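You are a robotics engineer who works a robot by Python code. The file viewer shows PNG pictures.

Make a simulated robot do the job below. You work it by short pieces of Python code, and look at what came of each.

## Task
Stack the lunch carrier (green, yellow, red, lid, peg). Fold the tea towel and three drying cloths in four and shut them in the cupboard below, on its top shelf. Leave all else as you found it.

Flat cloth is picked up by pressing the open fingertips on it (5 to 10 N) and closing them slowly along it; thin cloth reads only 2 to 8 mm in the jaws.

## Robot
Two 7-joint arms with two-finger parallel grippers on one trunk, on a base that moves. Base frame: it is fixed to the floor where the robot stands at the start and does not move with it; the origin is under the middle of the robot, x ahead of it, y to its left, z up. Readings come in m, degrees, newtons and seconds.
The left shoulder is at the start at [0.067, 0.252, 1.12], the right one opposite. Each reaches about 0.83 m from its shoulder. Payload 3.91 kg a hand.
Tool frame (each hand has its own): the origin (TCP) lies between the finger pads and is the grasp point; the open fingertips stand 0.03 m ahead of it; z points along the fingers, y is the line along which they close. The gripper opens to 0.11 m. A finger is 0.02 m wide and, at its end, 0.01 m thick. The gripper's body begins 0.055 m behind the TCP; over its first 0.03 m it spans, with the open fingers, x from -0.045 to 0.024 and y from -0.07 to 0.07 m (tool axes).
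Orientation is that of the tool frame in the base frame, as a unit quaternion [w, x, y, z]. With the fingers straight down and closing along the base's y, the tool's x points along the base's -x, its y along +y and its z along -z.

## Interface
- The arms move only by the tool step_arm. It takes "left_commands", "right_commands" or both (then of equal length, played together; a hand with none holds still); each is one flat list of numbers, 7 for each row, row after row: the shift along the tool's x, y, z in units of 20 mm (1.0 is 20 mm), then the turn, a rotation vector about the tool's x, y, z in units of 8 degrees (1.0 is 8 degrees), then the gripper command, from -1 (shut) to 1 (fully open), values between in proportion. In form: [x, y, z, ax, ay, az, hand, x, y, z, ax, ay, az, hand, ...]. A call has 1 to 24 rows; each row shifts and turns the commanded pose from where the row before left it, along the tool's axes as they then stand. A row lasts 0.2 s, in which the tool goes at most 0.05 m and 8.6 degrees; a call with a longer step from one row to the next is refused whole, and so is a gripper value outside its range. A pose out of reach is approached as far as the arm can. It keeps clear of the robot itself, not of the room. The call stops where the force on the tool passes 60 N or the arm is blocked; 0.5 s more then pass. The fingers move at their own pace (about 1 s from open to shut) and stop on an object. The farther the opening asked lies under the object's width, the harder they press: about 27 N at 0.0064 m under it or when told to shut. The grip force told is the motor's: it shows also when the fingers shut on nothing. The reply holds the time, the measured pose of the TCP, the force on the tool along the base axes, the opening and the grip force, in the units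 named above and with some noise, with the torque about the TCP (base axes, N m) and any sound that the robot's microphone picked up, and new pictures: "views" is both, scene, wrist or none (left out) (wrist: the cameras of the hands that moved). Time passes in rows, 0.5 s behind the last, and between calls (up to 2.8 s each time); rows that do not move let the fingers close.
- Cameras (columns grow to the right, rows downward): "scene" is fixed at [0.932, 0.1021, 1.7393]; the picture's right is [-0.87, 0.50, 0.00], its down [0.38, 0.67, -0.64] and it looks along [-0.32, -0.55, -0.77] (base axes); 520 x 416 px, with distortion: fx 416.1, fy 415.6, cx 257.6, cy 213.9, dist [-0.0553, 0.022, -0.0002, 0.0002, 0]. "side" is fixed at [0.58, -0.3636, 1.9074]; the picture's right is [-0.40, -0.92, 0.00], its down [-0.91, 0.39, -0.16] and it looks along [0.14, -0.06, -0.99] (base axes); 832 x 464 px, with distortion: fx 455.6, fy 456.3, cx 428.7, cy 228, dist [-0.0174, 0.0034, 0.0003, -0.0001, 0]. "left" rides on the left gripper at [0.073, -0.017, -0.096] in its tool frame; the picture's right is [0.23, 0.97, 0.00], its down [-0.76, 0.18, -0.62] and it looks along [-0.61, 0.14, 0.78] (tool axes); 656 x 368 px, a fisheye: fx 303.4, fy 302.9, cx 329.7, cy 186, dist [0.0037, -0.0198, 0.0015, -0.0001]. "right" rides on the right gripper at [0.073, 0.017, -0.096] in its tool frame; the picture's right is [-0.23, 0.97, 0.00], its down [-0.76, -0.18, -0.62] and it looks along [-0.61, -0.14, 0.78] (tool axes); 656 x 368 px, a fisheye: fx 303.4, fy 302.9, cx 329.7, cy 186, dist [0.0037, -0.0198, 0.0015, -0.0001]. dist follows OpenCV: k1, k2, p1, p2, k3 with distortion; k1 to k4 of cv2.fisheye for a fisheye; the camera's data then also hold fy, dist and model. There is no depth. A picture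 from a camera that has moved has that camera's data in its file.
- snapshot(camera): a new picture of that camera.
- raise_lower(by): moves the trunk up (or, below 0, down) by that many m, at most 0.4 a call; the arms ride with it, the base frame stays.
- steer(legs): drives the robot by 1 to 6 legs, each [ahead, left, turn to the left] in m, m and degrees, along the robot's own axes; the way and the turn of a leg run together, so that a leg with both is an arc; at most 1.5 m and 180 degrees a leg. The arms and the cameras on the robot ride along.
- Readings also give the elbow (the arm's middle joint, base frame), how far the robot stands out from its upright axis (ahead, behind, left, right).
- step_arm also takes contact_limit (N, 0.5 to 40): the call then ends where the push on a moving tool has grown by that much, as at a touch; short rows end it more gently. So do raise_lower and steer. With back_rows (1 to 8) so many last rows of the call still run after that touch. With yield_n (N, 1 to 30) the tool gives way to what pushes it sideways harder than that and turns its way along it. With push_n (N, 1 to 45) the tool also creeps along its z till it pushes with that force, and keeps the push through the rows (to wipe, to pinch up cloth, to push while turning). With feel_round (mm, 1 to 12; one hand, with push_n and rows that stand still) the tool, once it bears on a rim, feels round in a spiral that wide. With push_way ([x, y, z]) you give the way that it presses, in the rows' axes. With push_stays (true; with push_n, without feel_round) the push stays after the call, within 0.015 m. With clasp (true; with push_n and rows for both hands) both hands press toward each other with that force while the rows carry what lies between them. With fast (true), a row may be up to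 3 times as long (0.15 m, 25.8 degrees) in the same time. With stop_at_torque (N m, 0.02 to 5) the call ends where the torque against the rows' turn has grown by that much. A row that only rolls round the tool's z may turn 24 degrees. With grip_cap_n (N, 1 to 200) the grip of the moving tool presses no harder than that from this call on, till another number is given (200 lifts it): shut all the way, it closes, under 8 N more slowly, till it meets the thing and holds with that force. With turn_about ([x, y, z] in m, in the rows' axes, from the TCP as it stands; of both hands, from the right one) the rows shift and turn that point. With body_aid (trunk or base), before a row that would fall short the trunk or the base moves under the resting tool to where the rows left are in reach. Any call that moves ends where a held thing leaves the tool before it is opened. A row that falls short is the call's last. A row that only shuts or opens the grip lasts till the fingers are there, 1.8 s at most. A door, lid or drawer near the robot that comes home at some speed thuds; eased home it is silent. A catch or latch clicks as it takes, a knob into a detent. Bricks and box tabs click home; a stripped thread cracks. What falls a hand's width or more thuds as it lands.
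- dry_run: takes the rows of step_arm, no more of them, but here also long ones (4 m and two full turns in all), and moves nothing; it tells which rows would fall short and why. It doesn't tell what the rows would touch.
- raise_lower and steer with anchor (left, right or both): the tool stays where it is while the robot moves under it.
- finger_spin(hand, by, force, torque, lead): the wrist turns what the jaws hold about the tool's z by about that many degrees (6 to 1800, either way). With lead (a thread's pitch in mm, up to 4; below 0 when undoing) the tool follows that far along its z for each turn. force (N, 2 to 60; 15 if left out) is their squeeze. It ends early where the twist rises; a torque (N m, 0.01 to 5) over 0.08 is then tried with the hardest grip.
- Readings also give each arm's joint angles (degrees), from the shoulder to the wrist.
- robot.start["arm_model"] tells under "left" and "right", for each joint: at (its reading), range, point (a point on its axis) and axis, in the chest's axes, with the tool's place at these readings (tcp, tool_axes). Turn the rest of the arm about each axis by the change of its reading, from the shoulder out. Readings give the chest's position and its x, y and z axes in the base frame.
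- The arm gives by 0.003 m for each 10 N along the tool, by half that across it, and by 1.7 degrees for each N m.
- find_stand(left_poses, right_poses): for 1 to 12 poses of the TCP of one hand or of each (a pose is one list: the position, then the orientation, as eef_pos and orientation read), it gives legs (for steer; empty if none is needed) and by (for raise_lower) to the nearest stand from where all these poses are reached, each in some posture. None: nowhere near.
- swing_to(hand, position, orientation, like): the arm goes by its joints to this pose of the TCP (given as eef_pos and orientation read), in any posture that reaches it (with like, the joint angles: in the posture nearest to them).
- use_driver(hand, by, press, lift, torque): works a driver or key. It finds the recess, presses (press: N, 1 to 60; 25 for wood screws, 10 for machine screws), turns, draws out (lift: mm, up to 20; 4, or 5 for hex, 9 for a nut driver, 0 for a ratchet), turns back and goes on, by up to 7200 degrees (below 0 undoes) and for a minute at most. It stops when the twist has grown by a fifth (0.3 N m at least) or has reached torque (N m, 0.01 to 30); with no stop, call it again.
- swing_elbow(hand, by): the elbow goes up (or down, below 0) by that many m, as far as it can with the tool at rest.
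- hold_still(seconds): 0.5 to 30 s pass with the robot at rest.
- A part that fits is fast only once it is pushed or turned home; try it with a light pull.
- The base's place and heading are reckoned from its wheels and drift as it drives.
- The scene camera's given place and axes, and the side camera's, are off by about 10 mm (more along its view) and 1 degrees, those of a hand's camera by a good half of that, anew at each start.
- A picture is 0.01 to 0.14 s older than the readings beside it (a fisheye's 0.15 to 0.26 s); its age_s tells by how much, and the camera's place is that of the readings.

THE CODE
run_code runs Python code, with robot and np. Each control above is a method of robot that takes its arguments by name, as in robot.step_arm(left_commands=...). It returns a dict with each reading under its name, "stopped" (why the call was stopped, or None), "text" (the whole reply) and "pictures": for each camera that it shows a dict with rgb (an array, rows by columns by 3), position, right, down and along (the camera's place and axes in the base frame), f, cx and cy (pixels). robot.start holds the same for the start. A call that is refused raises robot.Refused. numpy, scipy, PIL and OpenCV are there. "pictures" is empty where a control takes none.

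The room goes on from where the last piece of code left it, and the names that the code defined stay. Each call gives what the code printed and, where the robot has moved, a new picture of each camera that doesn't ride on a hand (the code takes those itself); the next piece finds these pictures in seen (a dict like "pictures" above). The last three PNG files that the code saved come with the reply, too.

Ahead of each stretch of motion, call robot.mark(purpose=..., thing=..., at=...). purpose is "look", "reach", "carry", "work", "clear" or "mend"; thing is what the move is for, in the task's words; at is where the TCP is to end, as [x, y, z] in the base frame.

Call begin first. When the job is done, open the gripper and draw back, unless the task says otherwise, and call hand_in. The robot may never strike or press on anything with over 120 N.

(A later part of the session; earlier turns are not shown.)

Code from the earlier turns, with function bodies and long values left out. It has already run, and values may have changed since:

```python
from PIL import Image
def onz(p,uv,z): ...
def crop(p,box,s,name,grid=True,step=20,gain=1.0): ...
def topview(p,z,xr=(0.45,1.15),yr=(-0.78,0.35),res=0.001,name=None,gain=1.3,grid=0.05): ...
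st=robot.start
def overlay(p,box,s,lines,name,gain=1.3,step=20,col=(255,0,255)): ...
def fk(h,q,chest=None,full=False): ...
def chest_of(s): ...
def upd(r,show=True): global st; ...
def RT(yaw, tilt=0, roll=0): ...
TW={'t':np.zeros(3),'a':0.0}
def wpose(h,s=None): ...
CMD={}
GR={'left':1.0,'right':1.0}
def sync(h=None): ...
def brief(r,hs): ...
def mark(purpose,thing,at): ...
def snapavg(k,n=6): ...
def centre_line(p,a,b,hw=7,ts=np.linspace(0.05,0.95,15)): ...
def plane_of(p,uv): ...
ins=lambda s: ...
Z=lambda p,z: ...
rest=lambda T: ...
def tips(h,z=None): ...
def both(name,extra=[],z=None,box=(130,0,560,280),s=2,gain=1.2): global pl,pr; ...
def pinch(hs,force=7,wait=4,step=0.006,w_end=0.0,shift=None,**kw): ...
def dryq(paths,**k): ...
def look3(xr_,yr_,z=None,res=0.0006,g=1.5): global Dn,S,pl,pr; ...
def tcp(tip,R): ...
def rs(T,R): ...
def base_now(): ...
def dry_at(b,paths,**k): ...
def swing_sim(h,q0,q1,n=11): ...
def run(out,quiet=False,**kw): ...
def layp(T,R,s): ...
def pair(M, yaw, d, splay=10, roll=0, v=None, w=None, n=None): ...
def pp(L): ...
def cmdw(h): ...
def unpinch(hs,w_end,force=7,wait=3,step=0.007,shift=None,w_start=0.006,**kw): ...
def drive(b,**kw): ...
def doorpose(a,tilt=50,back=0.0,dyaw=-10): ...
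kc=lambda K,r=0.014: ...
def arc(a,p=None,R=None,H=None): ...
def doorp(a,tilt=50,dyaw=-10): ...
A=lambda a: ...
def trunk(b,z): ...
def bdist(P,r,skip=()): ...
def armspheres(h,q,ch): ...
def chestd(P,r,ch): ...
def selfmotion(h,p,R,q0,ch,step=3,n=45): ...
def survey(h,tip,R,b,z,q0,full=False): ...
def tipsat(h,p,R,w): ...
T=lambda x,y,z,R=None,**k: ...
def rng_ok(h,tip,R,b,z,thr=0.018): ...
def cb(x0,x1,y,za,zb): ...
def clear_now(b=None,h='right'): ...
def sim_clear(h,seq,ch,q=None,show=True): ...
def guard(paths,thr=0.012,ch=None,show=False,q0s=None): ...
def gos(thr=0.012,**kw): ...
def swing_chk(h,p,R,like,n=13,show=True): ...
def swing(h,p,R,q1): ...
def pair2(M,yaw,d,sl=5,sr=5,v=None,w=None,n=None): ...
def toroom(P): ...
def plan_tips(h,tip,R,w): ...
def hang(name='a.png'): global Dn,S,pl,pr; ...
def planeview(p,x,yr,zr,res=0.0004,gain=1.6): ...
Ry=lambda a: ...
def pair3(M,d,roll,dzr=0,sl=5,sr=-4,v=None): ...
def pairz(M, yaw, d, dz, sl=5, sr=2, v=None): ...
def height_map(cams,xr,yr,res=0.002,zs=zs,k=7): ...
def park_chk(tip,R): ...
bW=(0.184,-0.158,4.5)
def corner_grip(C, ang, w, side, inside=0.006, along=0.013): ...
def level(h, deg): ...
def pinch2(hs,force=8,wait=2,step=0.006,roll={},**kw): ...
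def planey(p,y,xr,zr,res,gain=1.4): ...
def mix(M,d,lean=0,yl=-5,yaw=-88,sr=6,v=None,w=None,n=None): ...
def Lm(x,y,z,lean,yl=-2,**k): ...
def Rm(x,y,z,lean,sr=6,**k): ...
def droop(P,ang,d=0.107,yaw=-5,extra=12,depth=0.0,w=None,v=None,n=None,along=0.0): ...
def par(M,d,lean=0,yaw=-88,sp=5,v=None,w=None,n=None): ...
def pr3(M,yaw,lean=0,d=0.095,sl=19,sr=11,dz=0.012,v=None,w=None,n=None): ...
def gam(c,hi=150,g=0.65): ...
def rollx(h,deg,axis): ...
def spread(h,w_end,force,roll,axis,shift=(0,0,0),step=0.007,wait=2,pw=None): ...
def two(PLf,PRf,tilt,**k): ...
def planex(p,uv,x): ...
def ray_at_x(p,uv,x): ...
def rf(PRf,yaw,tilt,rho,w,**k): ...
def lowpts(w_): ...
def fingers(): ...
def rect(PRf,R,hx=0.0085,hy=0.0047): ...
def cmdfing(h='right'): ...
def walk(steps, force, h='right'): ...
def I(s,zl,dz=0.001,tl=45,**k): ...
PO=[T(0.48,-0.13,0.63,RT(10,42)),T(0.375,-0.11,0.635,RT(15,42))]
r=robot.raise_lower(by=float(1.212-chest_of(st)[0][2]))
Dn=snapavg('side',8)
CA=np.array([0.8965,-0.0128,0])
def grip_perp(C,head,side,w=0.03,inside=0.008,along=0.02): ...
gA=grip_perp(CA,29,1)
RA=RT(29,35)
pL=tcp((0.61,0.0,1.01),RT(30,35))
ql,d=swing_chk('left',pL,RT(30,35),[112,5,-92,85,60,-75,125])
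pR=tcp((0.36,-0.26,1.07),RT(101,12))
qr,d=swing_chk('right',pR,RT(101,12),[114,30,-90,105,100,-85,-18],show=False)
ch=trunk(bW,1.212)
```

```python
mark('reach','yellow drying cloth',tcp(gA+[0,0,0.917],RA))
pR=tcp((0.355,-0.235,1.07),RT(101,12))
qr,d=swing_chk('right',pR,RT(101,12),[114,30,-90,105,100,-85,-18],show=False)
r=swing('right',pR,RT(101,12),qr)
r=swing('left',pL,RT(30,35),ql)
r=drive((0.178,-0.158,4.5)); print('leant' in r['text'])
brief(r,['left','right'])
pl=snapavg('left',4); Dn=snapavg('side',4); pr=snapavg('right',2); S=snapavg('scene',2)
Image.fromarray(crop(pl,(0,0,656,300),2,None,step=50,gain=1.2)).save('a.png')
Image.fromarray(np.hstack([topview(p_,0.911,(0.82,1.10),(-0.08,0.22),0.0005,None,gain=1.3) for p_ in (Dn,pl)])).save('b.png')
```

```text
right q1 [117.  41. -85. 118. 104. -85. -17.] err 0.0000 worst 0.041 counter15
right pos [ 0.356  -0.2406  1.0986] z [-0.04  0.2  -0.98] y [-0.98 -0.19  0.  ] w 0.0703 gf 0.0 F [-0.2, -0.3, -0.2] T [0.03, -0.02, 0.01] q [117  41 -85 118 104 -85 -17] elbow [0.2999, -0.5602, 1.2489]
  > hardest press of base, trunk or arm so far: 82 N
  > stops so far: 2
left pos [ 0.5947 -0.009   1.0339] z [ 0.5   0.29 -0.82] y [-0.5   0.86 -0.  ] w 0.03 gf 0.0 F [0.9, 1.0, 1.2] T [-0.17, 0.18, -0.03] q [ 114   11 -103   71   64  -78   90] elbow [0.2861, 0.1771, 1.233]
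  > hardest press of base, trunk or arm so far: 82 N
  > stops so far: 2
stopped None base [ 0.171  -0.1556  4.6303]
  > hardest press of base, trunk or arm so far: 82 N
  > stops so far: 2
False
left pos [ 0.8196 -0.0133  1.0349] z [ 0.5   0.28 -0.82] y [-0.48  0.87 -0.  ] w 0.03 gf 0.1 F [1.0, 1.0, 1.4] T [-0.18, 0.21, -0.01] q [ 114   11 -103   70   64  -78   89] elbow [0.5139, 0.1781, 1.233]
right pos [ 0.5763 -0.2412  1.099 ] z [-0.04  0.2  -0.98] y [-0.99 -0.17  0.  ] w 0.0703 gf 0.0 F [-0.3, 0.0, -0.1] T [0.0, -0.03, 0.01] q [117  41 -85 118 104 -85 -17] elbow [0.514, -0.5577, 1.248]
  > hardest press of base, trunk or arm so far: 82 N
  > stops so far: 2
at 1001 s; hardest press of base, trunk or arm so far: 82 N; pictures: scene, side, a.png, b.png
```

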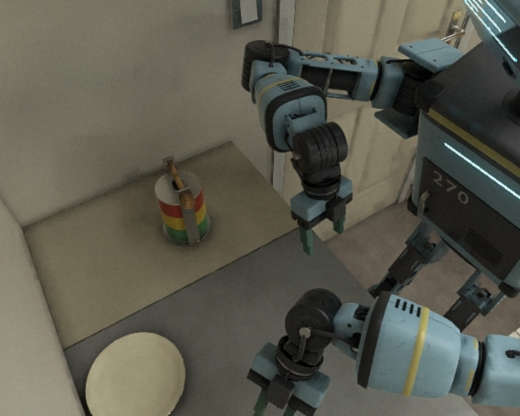

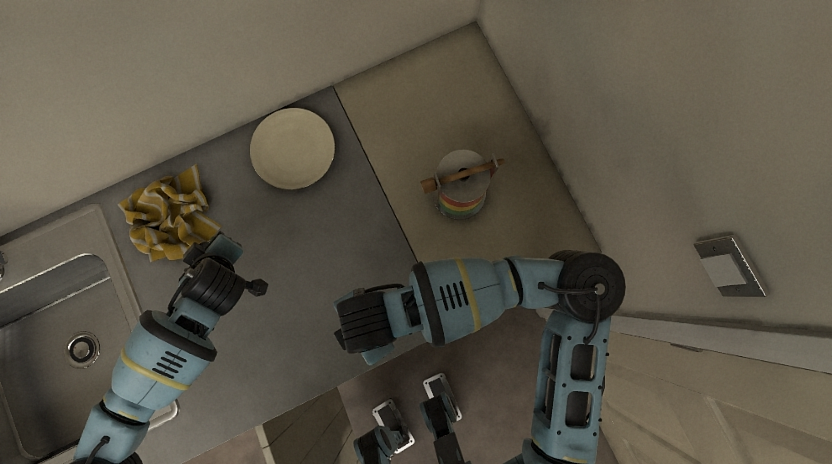

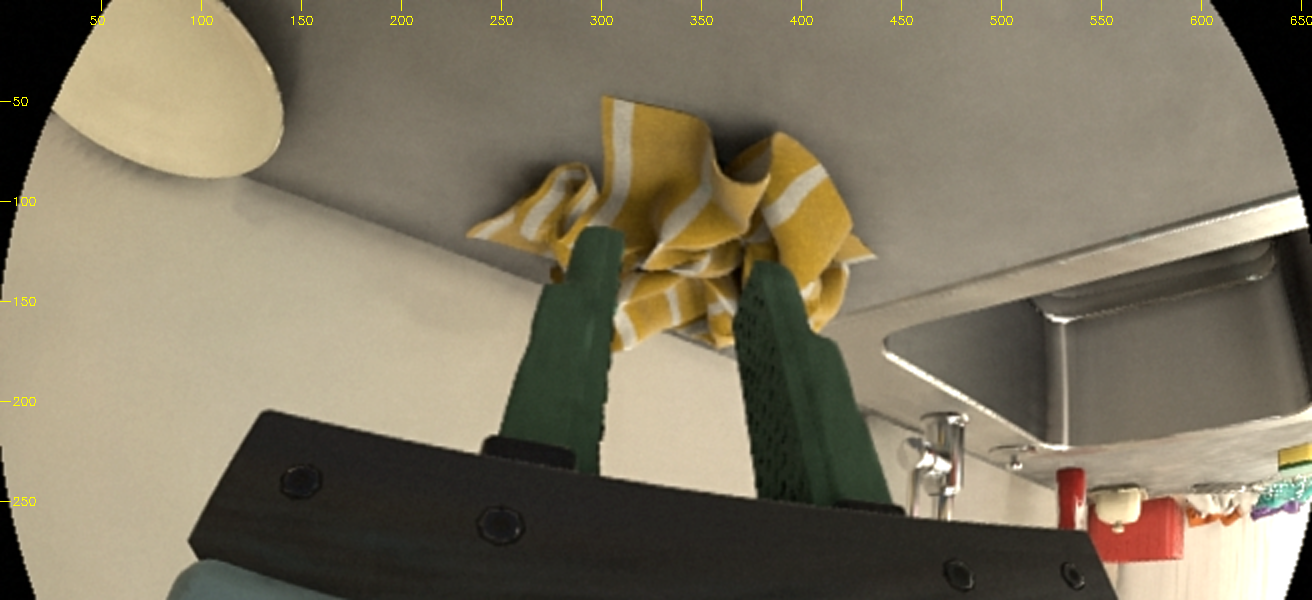

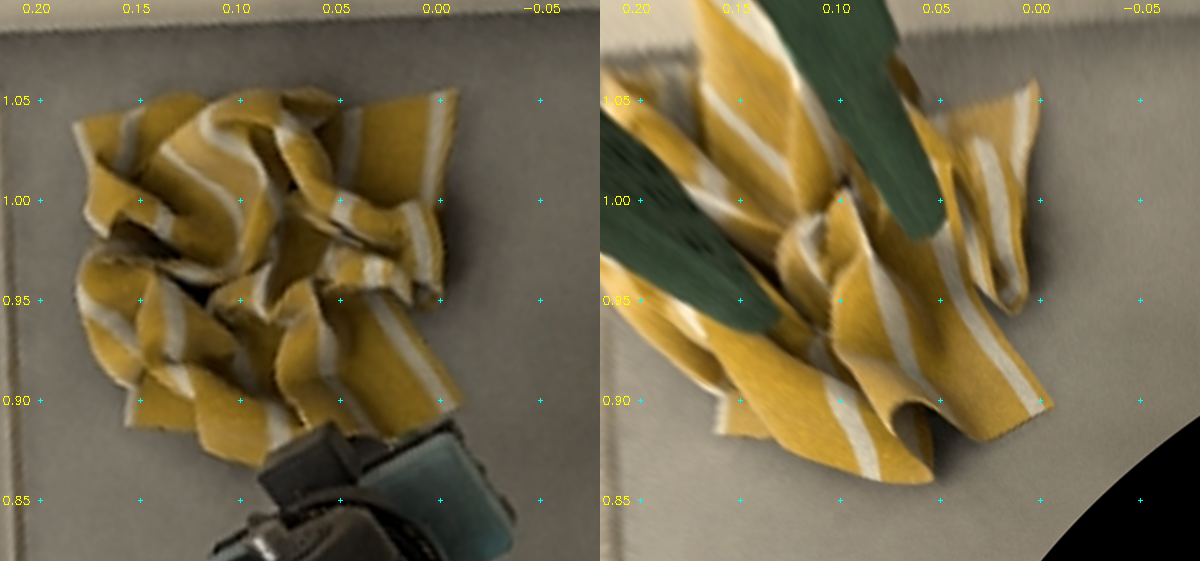

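```python
c0=onz(pl,(300.5,47.5),0.9095); c1=onz(pl,(352,61),0.9095); c2=onz(pl,(299.5,98),0.9095)
print(c0,c1,c2,'selvedge',np.degrees(np.arctan2(*(c2-c0)[1::-1])),'hem',np.degrees(np.arctan2(*(c1-c0)[1::-1])))
gA=grip_perp(c0,30,1,w=0.03,inside=0.008,along=0.021); RA=RT(30,35); print(gA)
tp=plan_tips('left',gA+[0,0,0.916],RA,0.03)
overlay(pl,(270,30,410,130),8,[np.array(t) for t in tp],'a.png',gain=1.3)
# drift check against fixed things
print('plate side',onz(Dn,(292,189),0.92), 'TW',TW)
Image.fromarray(np.hstack([topview(p_,0.908,(0.44,0.74),(-0.5,-0.2),0.0005,None,gain=1.5) for p_ in (Dn,pr)])).save('b.png')
```

```text
[ 0.8993 -0.0065  0.9095] [0.8811 0.0322 0.9095] [0.9623 0.036  0.9095] selvedge 33.95893153692199 hem 115.13867819414622
[0.906  0.0239 0.    ]
plate side [ 0.9106 -0.1868  0.92  ] TW {'t': array([ 0.0039, -0.0177,  0.    ]), 'a': -0.1696837061130644}
at 1001 s; hardest press of base, trunk or arm so far: 82 N; pictures: a.png, b.png
```

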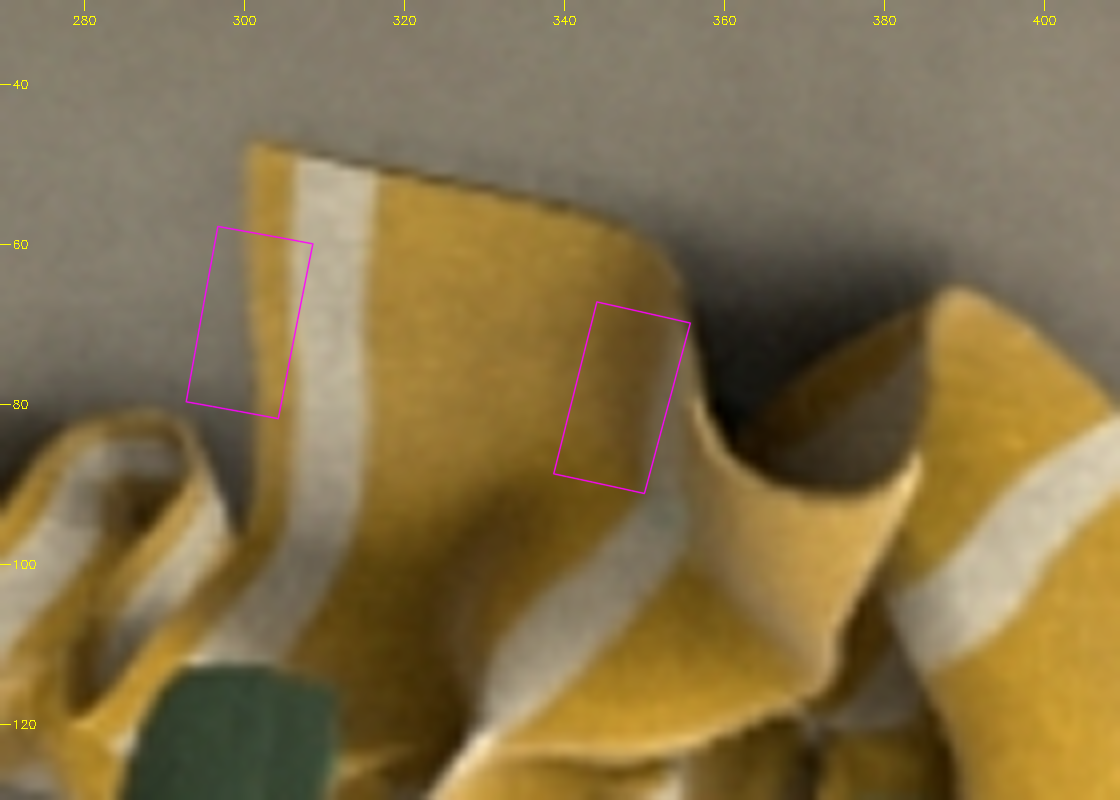

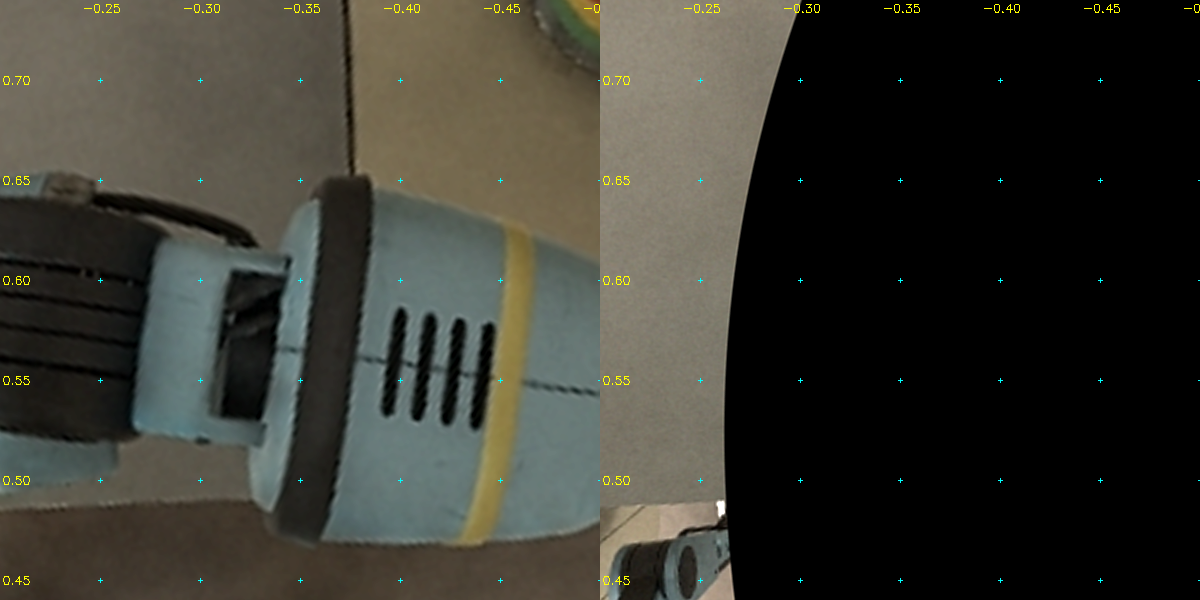

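```python
gA=grip_perp(c0,30,1,w=0.03,inside=0.0095,along=0.021)
ew=np.array([np.cos(np.radians(30)),np.sin(np.radians(30)),0])
P=[T(*(gA-0.018*ew+[0,0,0.95]),RA,w=0.03),T(*(gA+[0,0,0.922]),RA,w=0.03,v=0.06)]
print(dryq(dict(left=P)))
r=gos(left=P,v=0.15)
F0=np.array(st['left_ft_force']); T0=np.array(st['left_torque'])
pl=snapavg('left',3)
crop(pl,(220,50,460,200),5,'a.png',step=20,gain=1.3);
```

```text
every row is in reach
clearance 0.050 left1counter12
left pos [0.891  0.0168 0.9463] z [ 0.5   0.29 -0.82] y [-0.5   0.87 -0.  ] w 0.03 gf 0.0 F [1.3, 1.2, 1.1] T [-0.19, 0.22, -0.01] q [ 102   -1 -102   35   62  -63   73] elbow [0.518, 0.1098, 1.162]
  > left joints allow a turn about the tool's z of: [240.0, -100.0]
  > hardest press of base, trunk or arm so far: 82 N
  > stops so far: 2
at 1003 s; hardest press of base, trunk or arm so far: 82 N; pictures: scene, side, a.png
```

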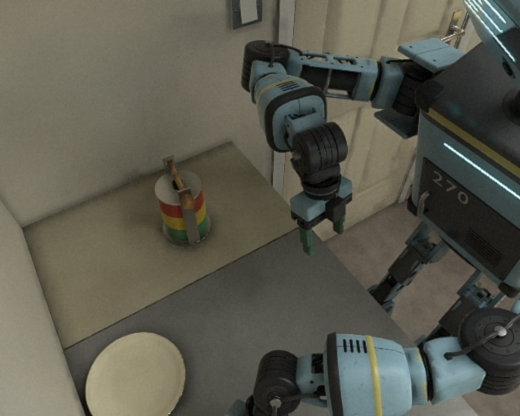

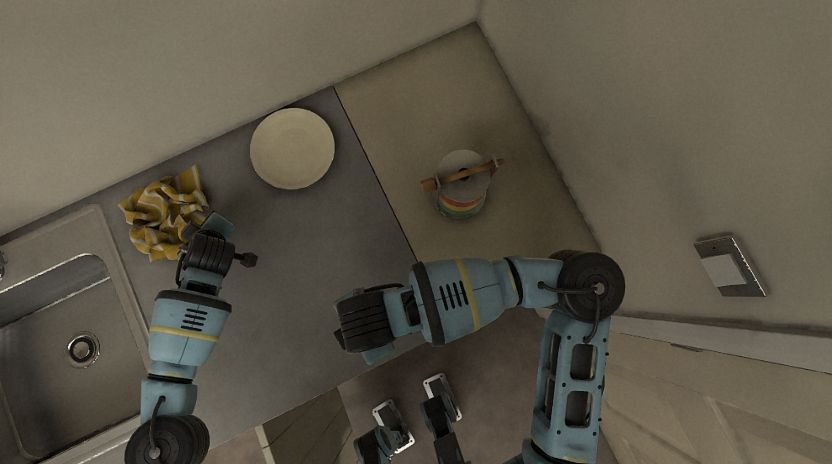

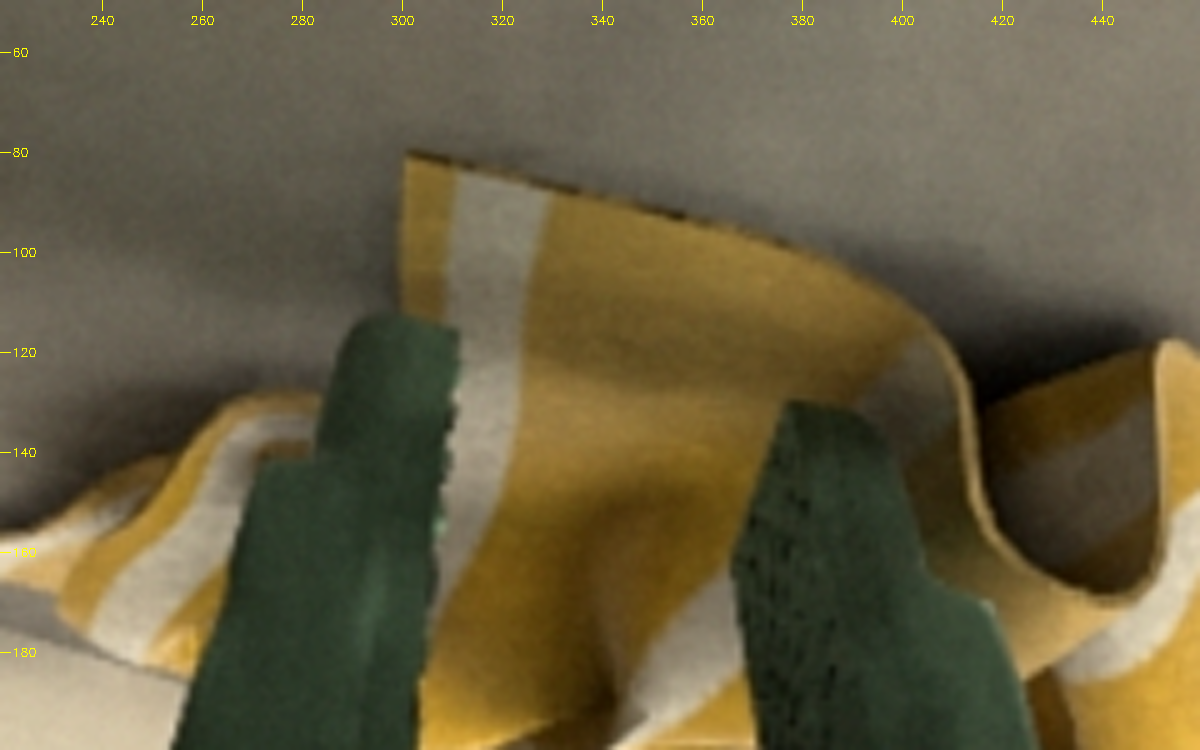

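```python
def press(h,force,n=5,d=(0,0,0)):
    p,R=CMD[h]; F0=np.array(st[h+'_ft_force']); T0=np.array(st[h+'_torque'])
    L=[(p,R,GR[h])]+[(p+np.array(d),R,GR[h])]*n
    r=run({h:L},push_n=force,push_way=list(map(float,R.T@[0,0,-1.])))
    return lever(h,F0,T0)
def lever(h,F0,T0):
    p,R=wpose(h); dF=np.array(st[h+'_ft_force'])-F0; dT=np.array(st[h+'_torque'])-T0
    y=R[:,1].copy(); y[2]=0; y/=np.linalg.norm(y); ax=np.cross(y,[0,0,1.]); hz=0.03*R[2,2]-0.004
    lev=(dT@ax+hz*(dF@y))/dF[2]
    print(h,'dF',dF.round(1),'dT',dT.round(2),'lever along +y %.4f of %.4f'%(lev,st[h+'_gripper_width']/2+0.005),'tip z %.4f'%(p+0.03*R[:,2])[2]); return lev,ax
hw=np.array([-ew[1],ew[0],0])
lev,ax=press('left',7,5,0.0012*hw+[0,0,-0.003])
pl=snapavg('left',3)
crop(pl,(220,50,460,200),5,'a.png',step=20,gain=1.3);
```

```text
left pos [0.8902 0.0174 0.9394] z [ 0.5   0.29 -0.82] y [-0.5   0.87 -0.  ] w 0.03 gf 0.0 F [0.7, 1.6, 6.5] T [-0.14, 0.24, -0.02] q [ 101   -1 -102   34   61  -63   73] elbow [0.518, 0.1089, 1.1579]
  > left_mean force: [0.86, 1.15, 2.41]
  > right_mean force: [-0.36, -0.26, -0.22]
  > left joints allow a turn about the tool's z of: [240.0, -100.0]
  > hardest press of base, trunk or arm so far: 82 N
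  > stops so far: 2
left dF [-0.6  0.4  5.4] dT [ 0.05  0.02 -0.01] lever along +y 0.0065 of 0.0200 tip z 0.9149
at 1004 s; hardest press of base, trunk or arm so far: 82 N; pictures: scene, side, a.png
```

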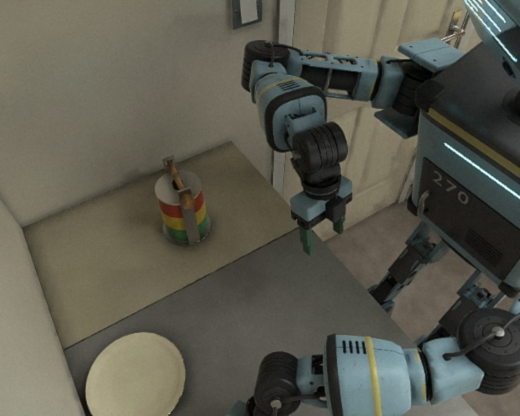

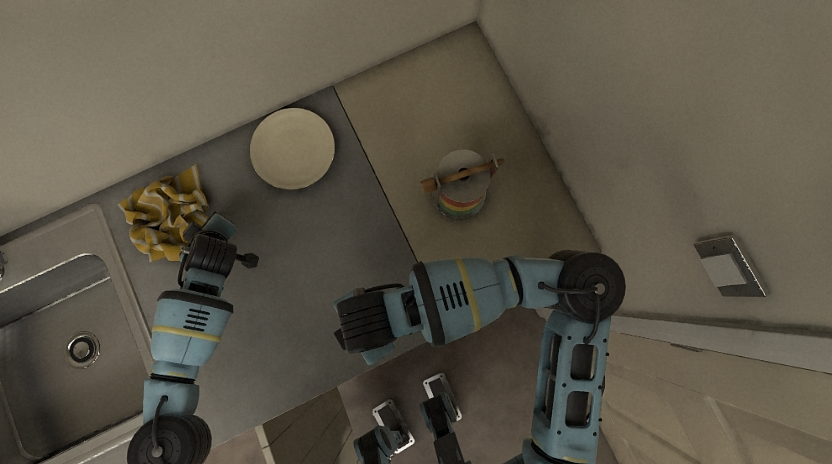

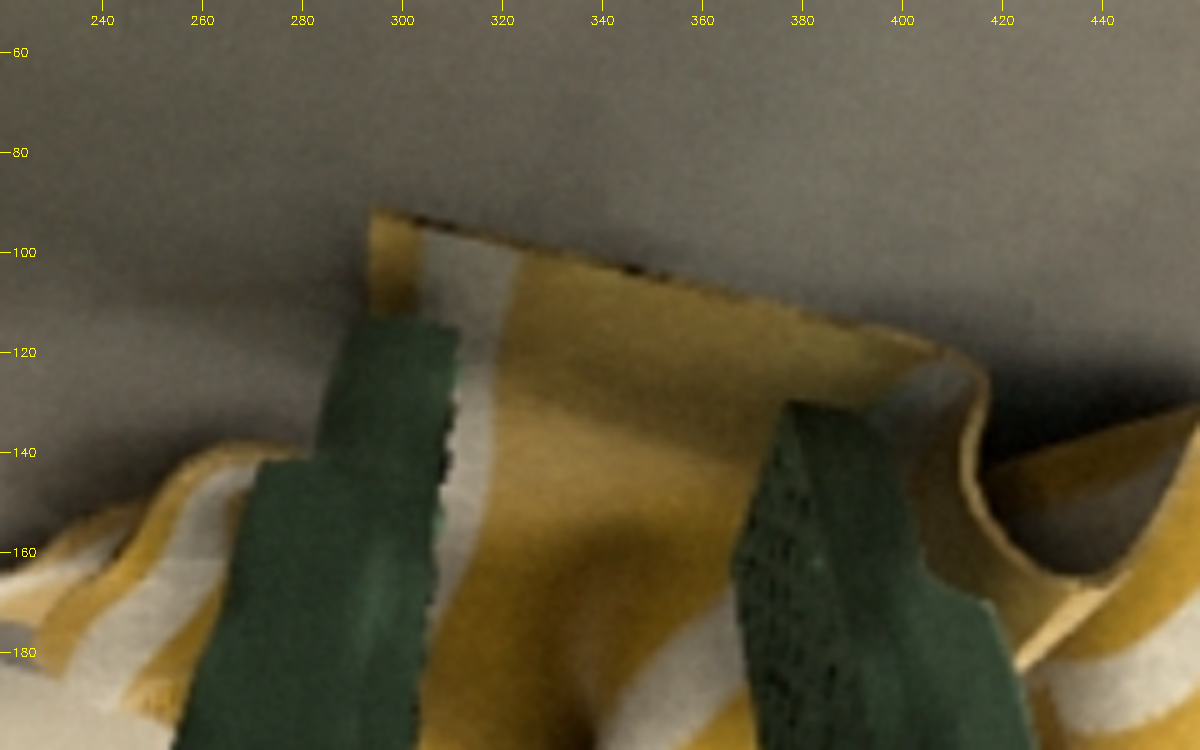

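```python
r=pinch(['left'],8,wait=1,step=0.006,push_way=list(map(float,CMD['left'][1].T@[0,0,-1.])))
p,R=wpose('left'); tip=p+0.03*R[:,2]; sync('left')
mark('carry','yellow drying cloth',tcp((0.62,-0.02,0.95),RT(-88,25)))
r=gos(left=[T(*(tip+[0,0,0.002]),RA,n=2),T(*(tip+[-0.012,-0.008,0.022]),RA,v=0.06)],v=0.1)
pl=snapavg('left',3)
crop(pl,(200,20,500,200),4,'a.png',step=20,gain=1.3);
```

```text
left pos [0.8905 0.017  0.9393] z [ 0.5   0.29 -0.82] y [-0.5   0.87  0.  ] w 0.002 gf 26.8 F [2.4, 1.3, 7.6] T [-0.13, 0.17, -0.01] q [ 101   -1 -102   34   61  -63   73] elbow [0.5178, 0.1091, 1.1571]
  > left_mean force: [0.68, 1.07, 7.75]
  > right_mean force: [-0.38, -0.26, -0.24]
  > left joints allow a turn about the tool's z of: [240.0, -100.0]
  > hardest press of base, trunk or arm so far: 82 N
  > stops so far: 2
clearance 0.042 left0counter12
left pos [0.8786 0.009  0.9578] z [ 0.49  0.28 -0.82] y [-0.5   0.87  0.  ] w 0.002 gf 27.3 F [0.9, 0.9, 1.5] T [-0.18, 0.19, -0.02] q [ 104    2 -101   43   61  -67   77] elbow [0.519, 0.127, 1.171]
  > left joints allow a turn about the tool's z of: [250.0, -100.0]
  > hardest press of base, trunk or arm so far: 82 N
  > stops so far: 2
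at 1008 s; hardest press of base, trunk or arm so far: 82 N; pictures: scene, side, a.png
```

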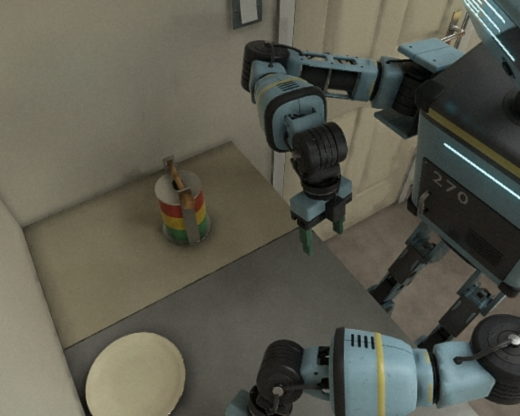

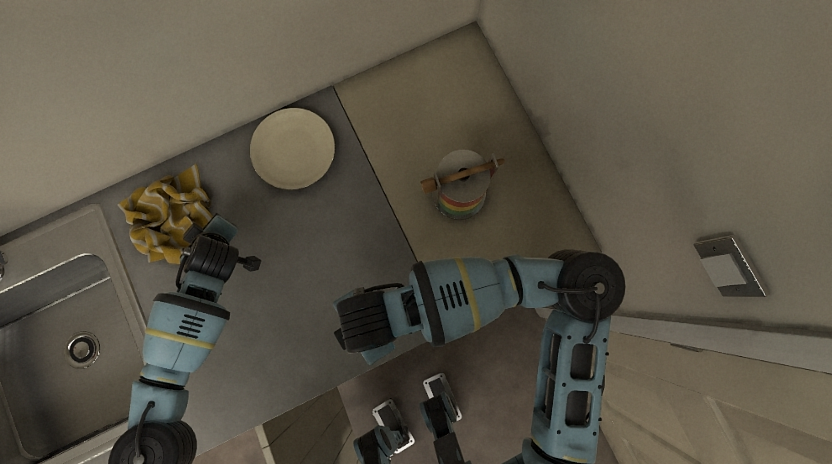

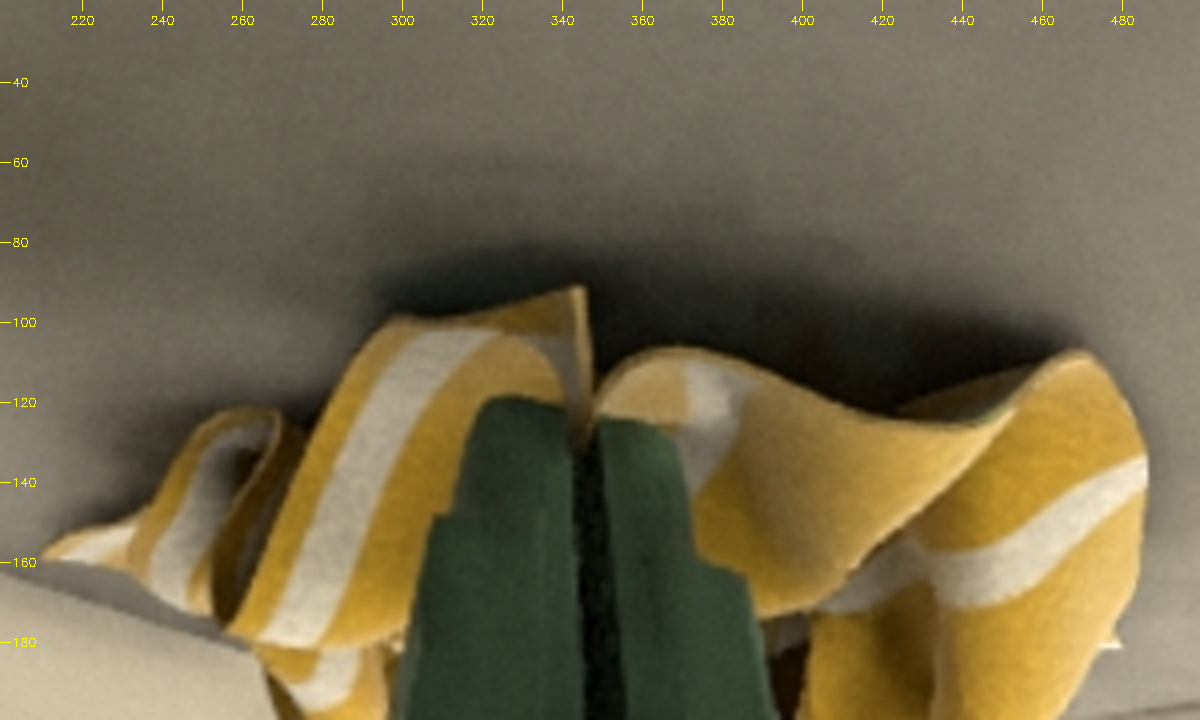

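```python
P=[T(0.80,-0.035,0.932,RT(12,33)),T(0.70,-0.055,0.93,RT(-12,31)),T(0.62,-0.035,0.93,RT(-35,30)),T(0.56,0.01,0.93,RT(-55,30))]
print(dryq(dict(left=P)))
r=gos(left=P,v=0.13)
look3((0.48,0.92),(-0.3,0.16),z=0.911,res=0.00075)
```

```text
every row is in reach
clearance 0.061 left0counter12
left pos [0.5513 0.022  0.9541] z [ 0.28 -0.41 -0.87] y [ 0.82  0.57 -0.  ] w 0.002 gf 27.3 F [0.2, -1.4, -0.4] T [0.15, -0.02, 0.11] q [ 116   54 -118  132   66  -43   26] elbow [0.3811, 0.3869, 1.221]
  > left joints allow a turn about the tool's z of: [220.0, -150.0]
  > hardest press of base, trunk or arm so far: 82 N
  > stops so far: 2
at 1012 s; hardest press of base, trunk or arm so far: 82 N; pictures: scene, side, a.png, b.png
```

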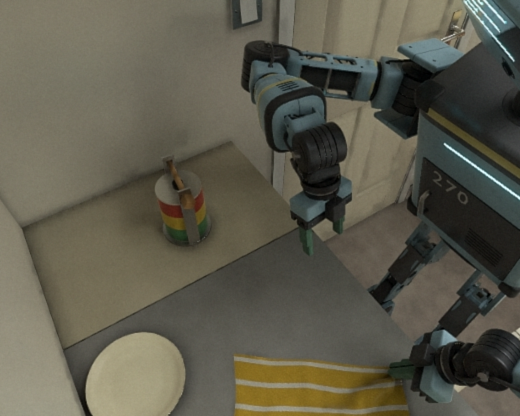

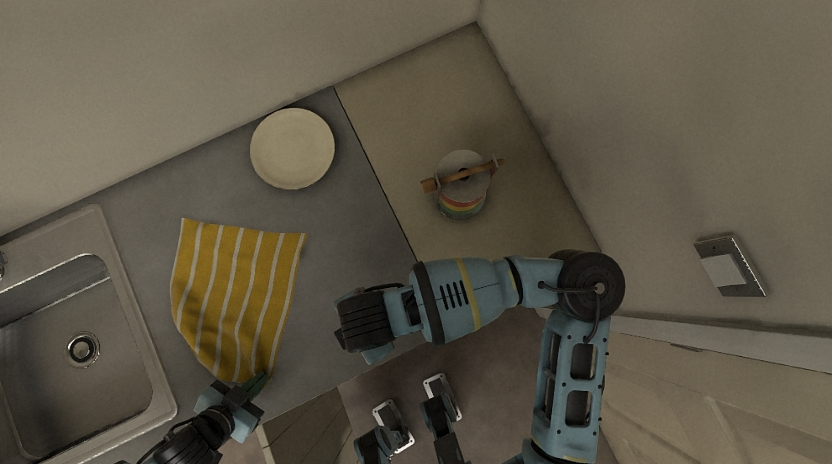

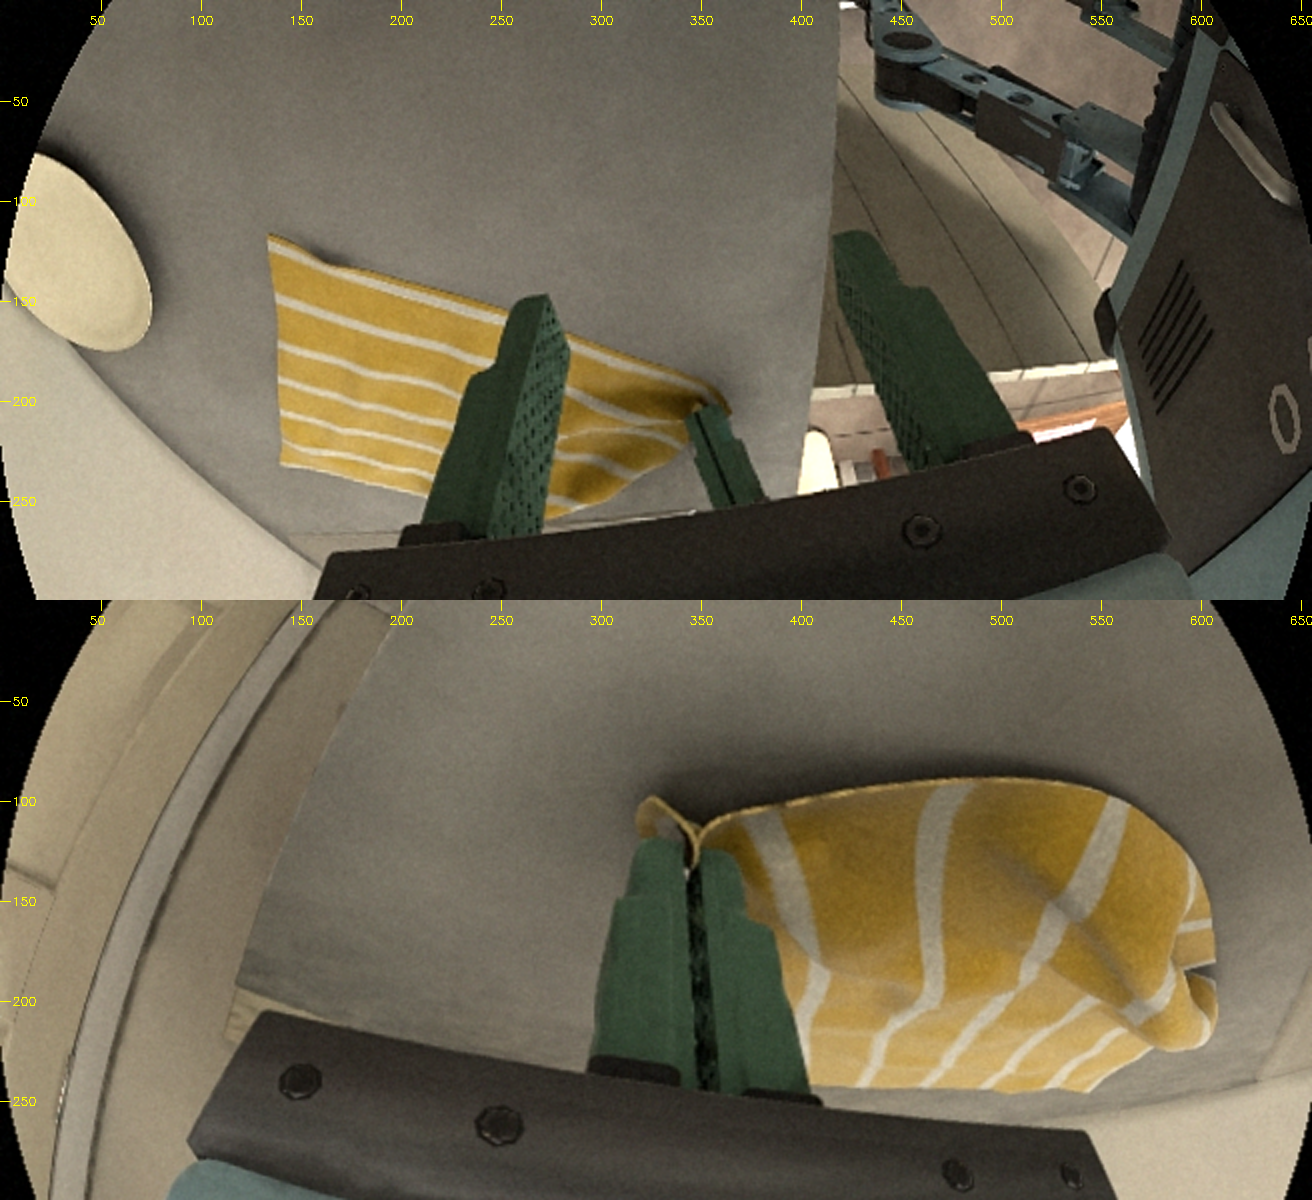

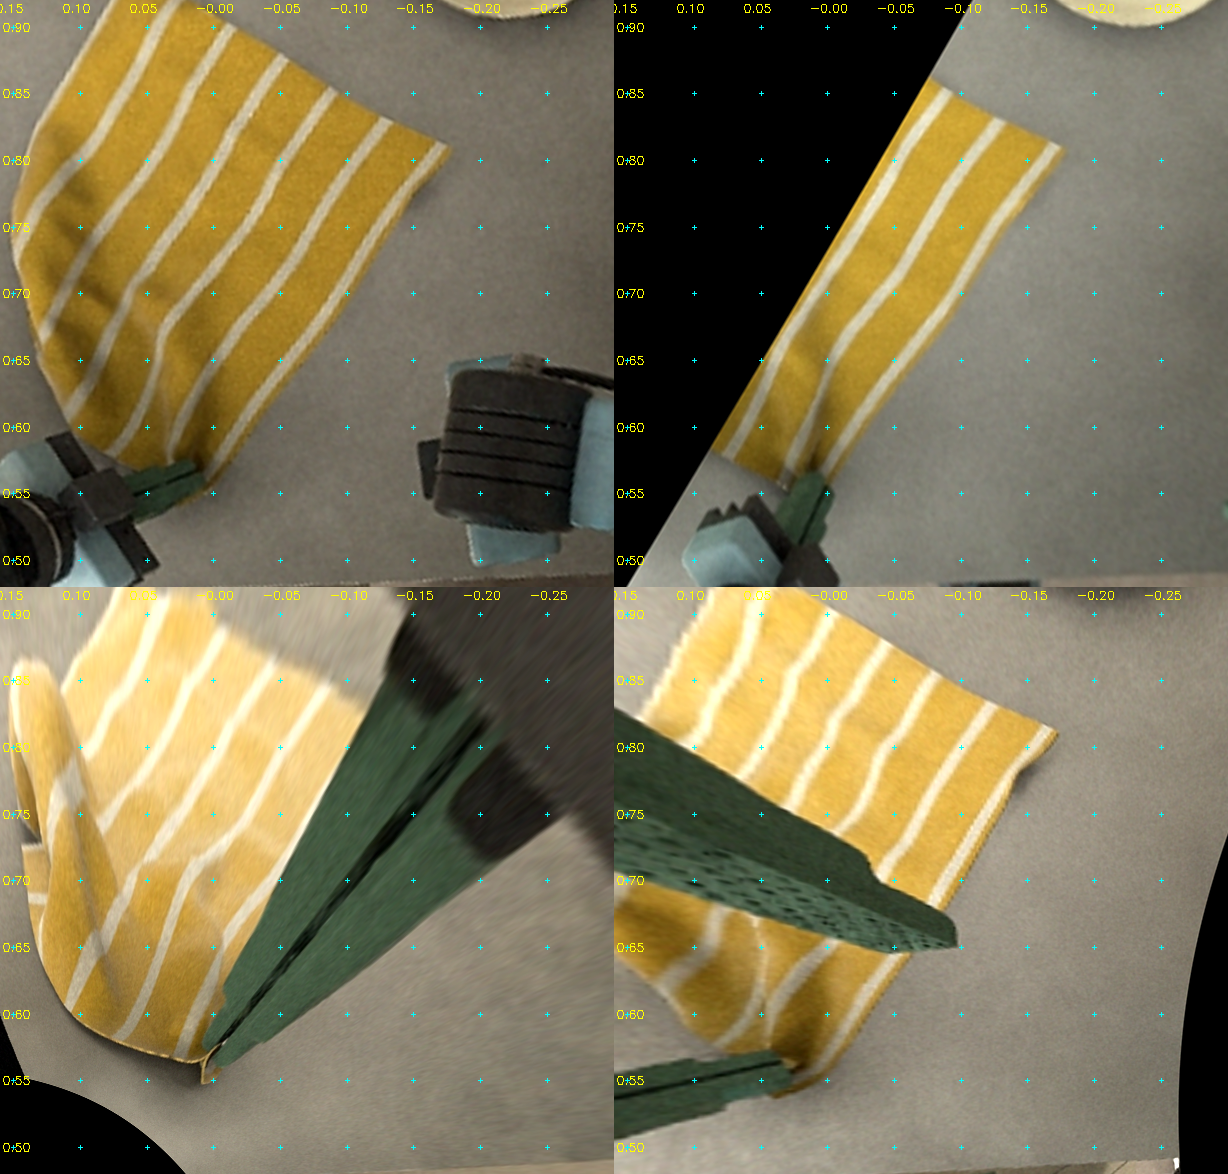

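```python
b=base_now(); print(b)
for tipp,yaw,tl in [((0.80,-0.15),140,0),((0.80,-0.15),140,-15),((0.77,-0.13),138,0),((0.74,-0.10),135,8),((0.74,-0.10),135,0),((0.71,-0.09),140,10),((0.72,-0.12),130,10)]:
    print(tipp,yaw,tl,rng_ok('right',np.array([*tipp,0.919]),RT(yaw,tl),b,1.212))
print(onz(Dn,(306,234),0.909),onz(Dn,(182,218),0.909),onz(pr,(133,117),0.909))
```

```text
[ 0.1712 -0.1556  4.6303]
(0.8, -0.15) 140 0 best 0.048 counter12 j3 -146..-23 j2 -9..-12 j4 38 elbow [ 0.55 -0.31  1.24]..[ 0.53 -0.29  1.1 ]
(0.8, -0.15) 140 -15 best 0.052 counter12 j3 -144..-39 j2 -10..-9 j4 51 elbow [ 0.55 -0.3   1.26]..[ 0.52 -0.31  1.07]
(0.77, -0.13) 138 0 best 0.054 counter12 j3 -145..-26 j2 -9..-12 j4 50 elbow [ 0.55 -0.31  1.26]..[ 0.52 -0.29  1.07]
(0.74, -0.1) 135 8 best 0.053 counter12 j3 -143..-21 j2 -9..-15 j4 51 elbow [ 0.55 -0.3   1.26]..[ 0.51 -0.28  1.06]
(0.74, -0.1) 135 0 best 0.052 counter12 j3 -137..-28 j2 -8..-14 j4 55 elbow [ 0.55 -0.31  1.27]..[ 0.51 -0.28  1.05]
(0.71, -0.09) 140 10 best 0.057 counter12 j3 -141..-27 j2 -8..-13 j4 59 elbow [ 0.55 -0.31  1.28]..[ 0.5  -0.29  1.04]
(0.72, -0.12) 130 10 best 0.069 carrier3 j3 -145..-29 j2 -5..-7 j4 64 elbow [ 0.55 -0.33  1.29]..[ 0.51 -0.32  1.03]
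[ 0.8076 -0.1764  0.909 ] [0.9512 0.0622 0.909 ] [ 0.814  -0.1713  0.909 ]
at 1012 s; hardest press of base, trunk or arm so far: 82 N; pictures: none, as the robot has not moved
```

```python
cB=np.array([0.812,-0.1715,0]); RB=RT(146,0)
gB=grip_perp(cB,146,-1,w=0.03,inside=0.0095,along=0.016); print(gB)
mark('reach','yellow drying cloth',tcp(gB+[0,0,0.919],RB))
P=[T(0.72,-0.18,1.01,RT(130,3),w=0.04),T(*(gB+[0,0,0.945]),RB,w=0.03)]
print(dryq(dict(right=P)))
r=gos(right=P,v=0.18)
pr=snapavg('right',4)
tp=plan_tips('right',gB+[0,0,0.911],RB,0.03)
overlay(pr,(240,40,460,200),5,[np.array(t) for t in tp],'a.png',gain=1.5);
```

```text
[ 0.8124 -0.1422  0.    ]
every row is in reach
clearance 0.105 right1carrier4
right pos [ 0.813  -0.1416  0.9749] z [ 0.  0. -1.] y [-0.56 -0.83 -0.  ] w 0.0293 gf 0.0 F [-0.3, -0.8, -0.2] T [0.1, -0.04, 0.02] q [ 105   -8  -91   24   90  -86 -109] elbow [0.5481, -0.284, 1.186]
  > right joints allow a turn about the tool's z of: [280.0, -60.0]
  > hardest press of base, trunk or arm so far: 82 N
  > stops so far: 2
at 1015 s; hardest press of base, trunk or arm so far: 82 N; pictures: scene, side, a.png
```

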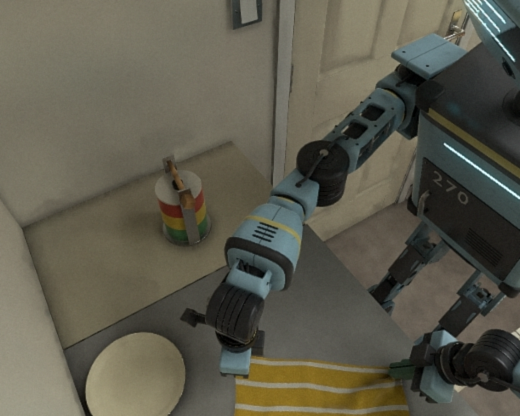

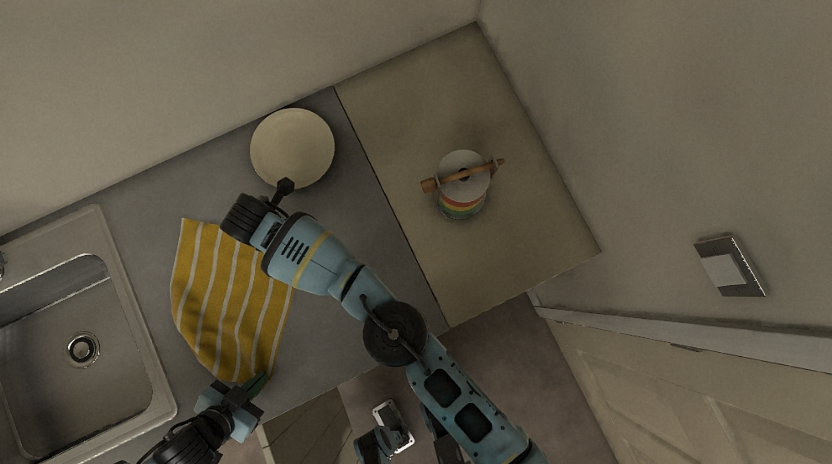

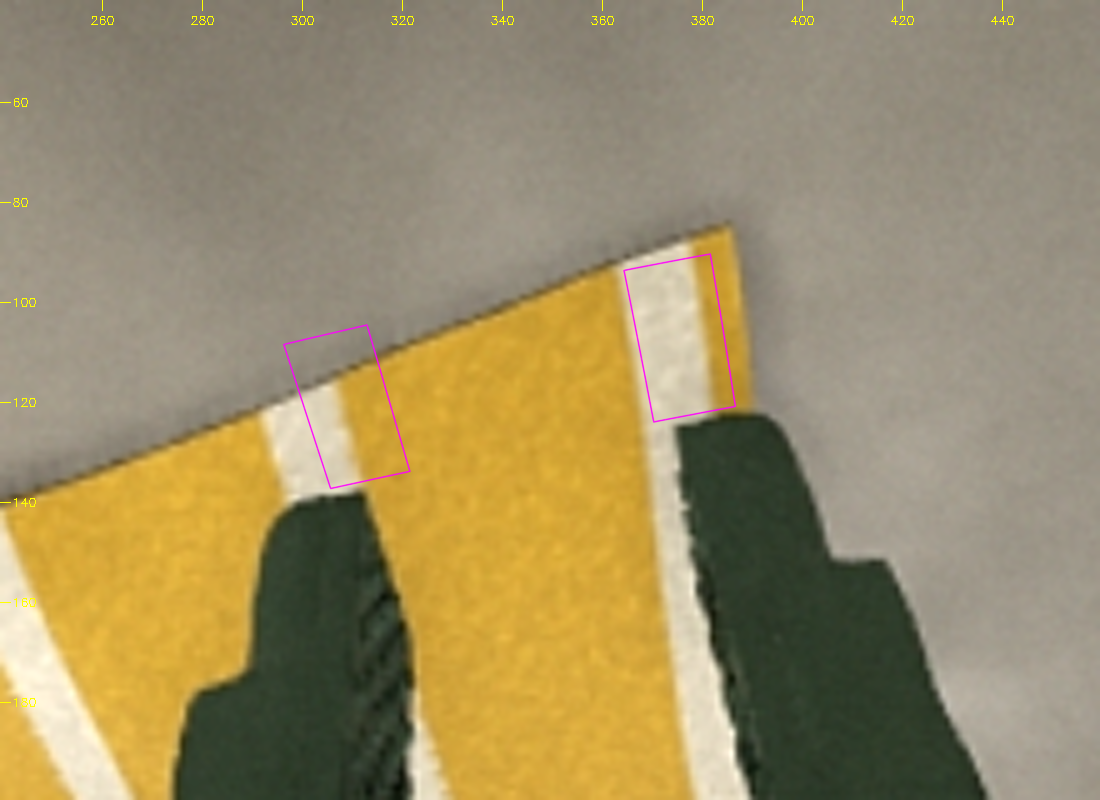

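```python
c0=onz(pr,(386,84.5),0.9105); c1=onz(pr,(293,121),0.9095); print(c0,c1,np.degrees(np.arctan2(*(c1-c0)[1::-1])))
RB=RT(152,0); gB=grip_perp(c0,152,-1,w=0.03,inside=0.0095,along=0.015); print(gB)
r=gos(right=[T(*(gB+[0,0,0.9215]),RB,w=0.03,v=0.06)],v=0.1)
lev,ax=press('right',7,5,[0,0,-0.002])
pr=snapavg('right',3)
crop(pr,(240,60,460,200),5,'a.png',step=20,gain=1.5);
```

```text
[ 0.8073 -0.1727  0.9105] [ 0.8305 -0.1188  0.9095] 66.72876557629951
[ 0.8055 -0.144   0.    ]
clearance 0.085 right0counter13
right pos [ 0.807  -0.144   0.9517] z [ 0.  0. -1.] y [-0.47 -0.88 -0.  ] w 0.0293 gf 0.0 F [0.0, -0.7, -0.2] T [0.1, 0.0, 0.02] q [ 103   -5  -92   30   88  -84 -111] elbow [0.5509, -0.3001, 1.173]
  > right joints allow a turn about the tool's z of: [280.0, -60.0]
  > hardest press of base, trunk or arm so far: 82 N
  > stops so far: 2
right pos [ 0.8066 -0.1442  0.9428] z [ 0.  0. -1.] y [-0.47 -0.88 -0.  ] w 0.0294 gf 0.0 F [0.1, -0.9, 8.8] T [0.03, 0.03, 0.02] q [ 102   -6  -91   29   88  -84 -112] elbow [0.5499, -0.2961, 1.168]
  > left_mean force: [0.55, -1.01, -0.2]
  > right_mean force: [0.08, -0.83, 4.11]
  > right joints allow a turn about the tool's z of: [280.0, -60.0]
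  > hardest press of base, trunk or arm so far: 82 N
  > stops so far: 2
right dF [ 0.1 -0.2  9. ] dT [-0.07  0.03  0.  ] lever along +y 0.0079 of 0.0197 tip z 0.9128
at 1018 s; hardest press of base, trunk or arm so far: 82 N; pictures: scene, side, a.png
```

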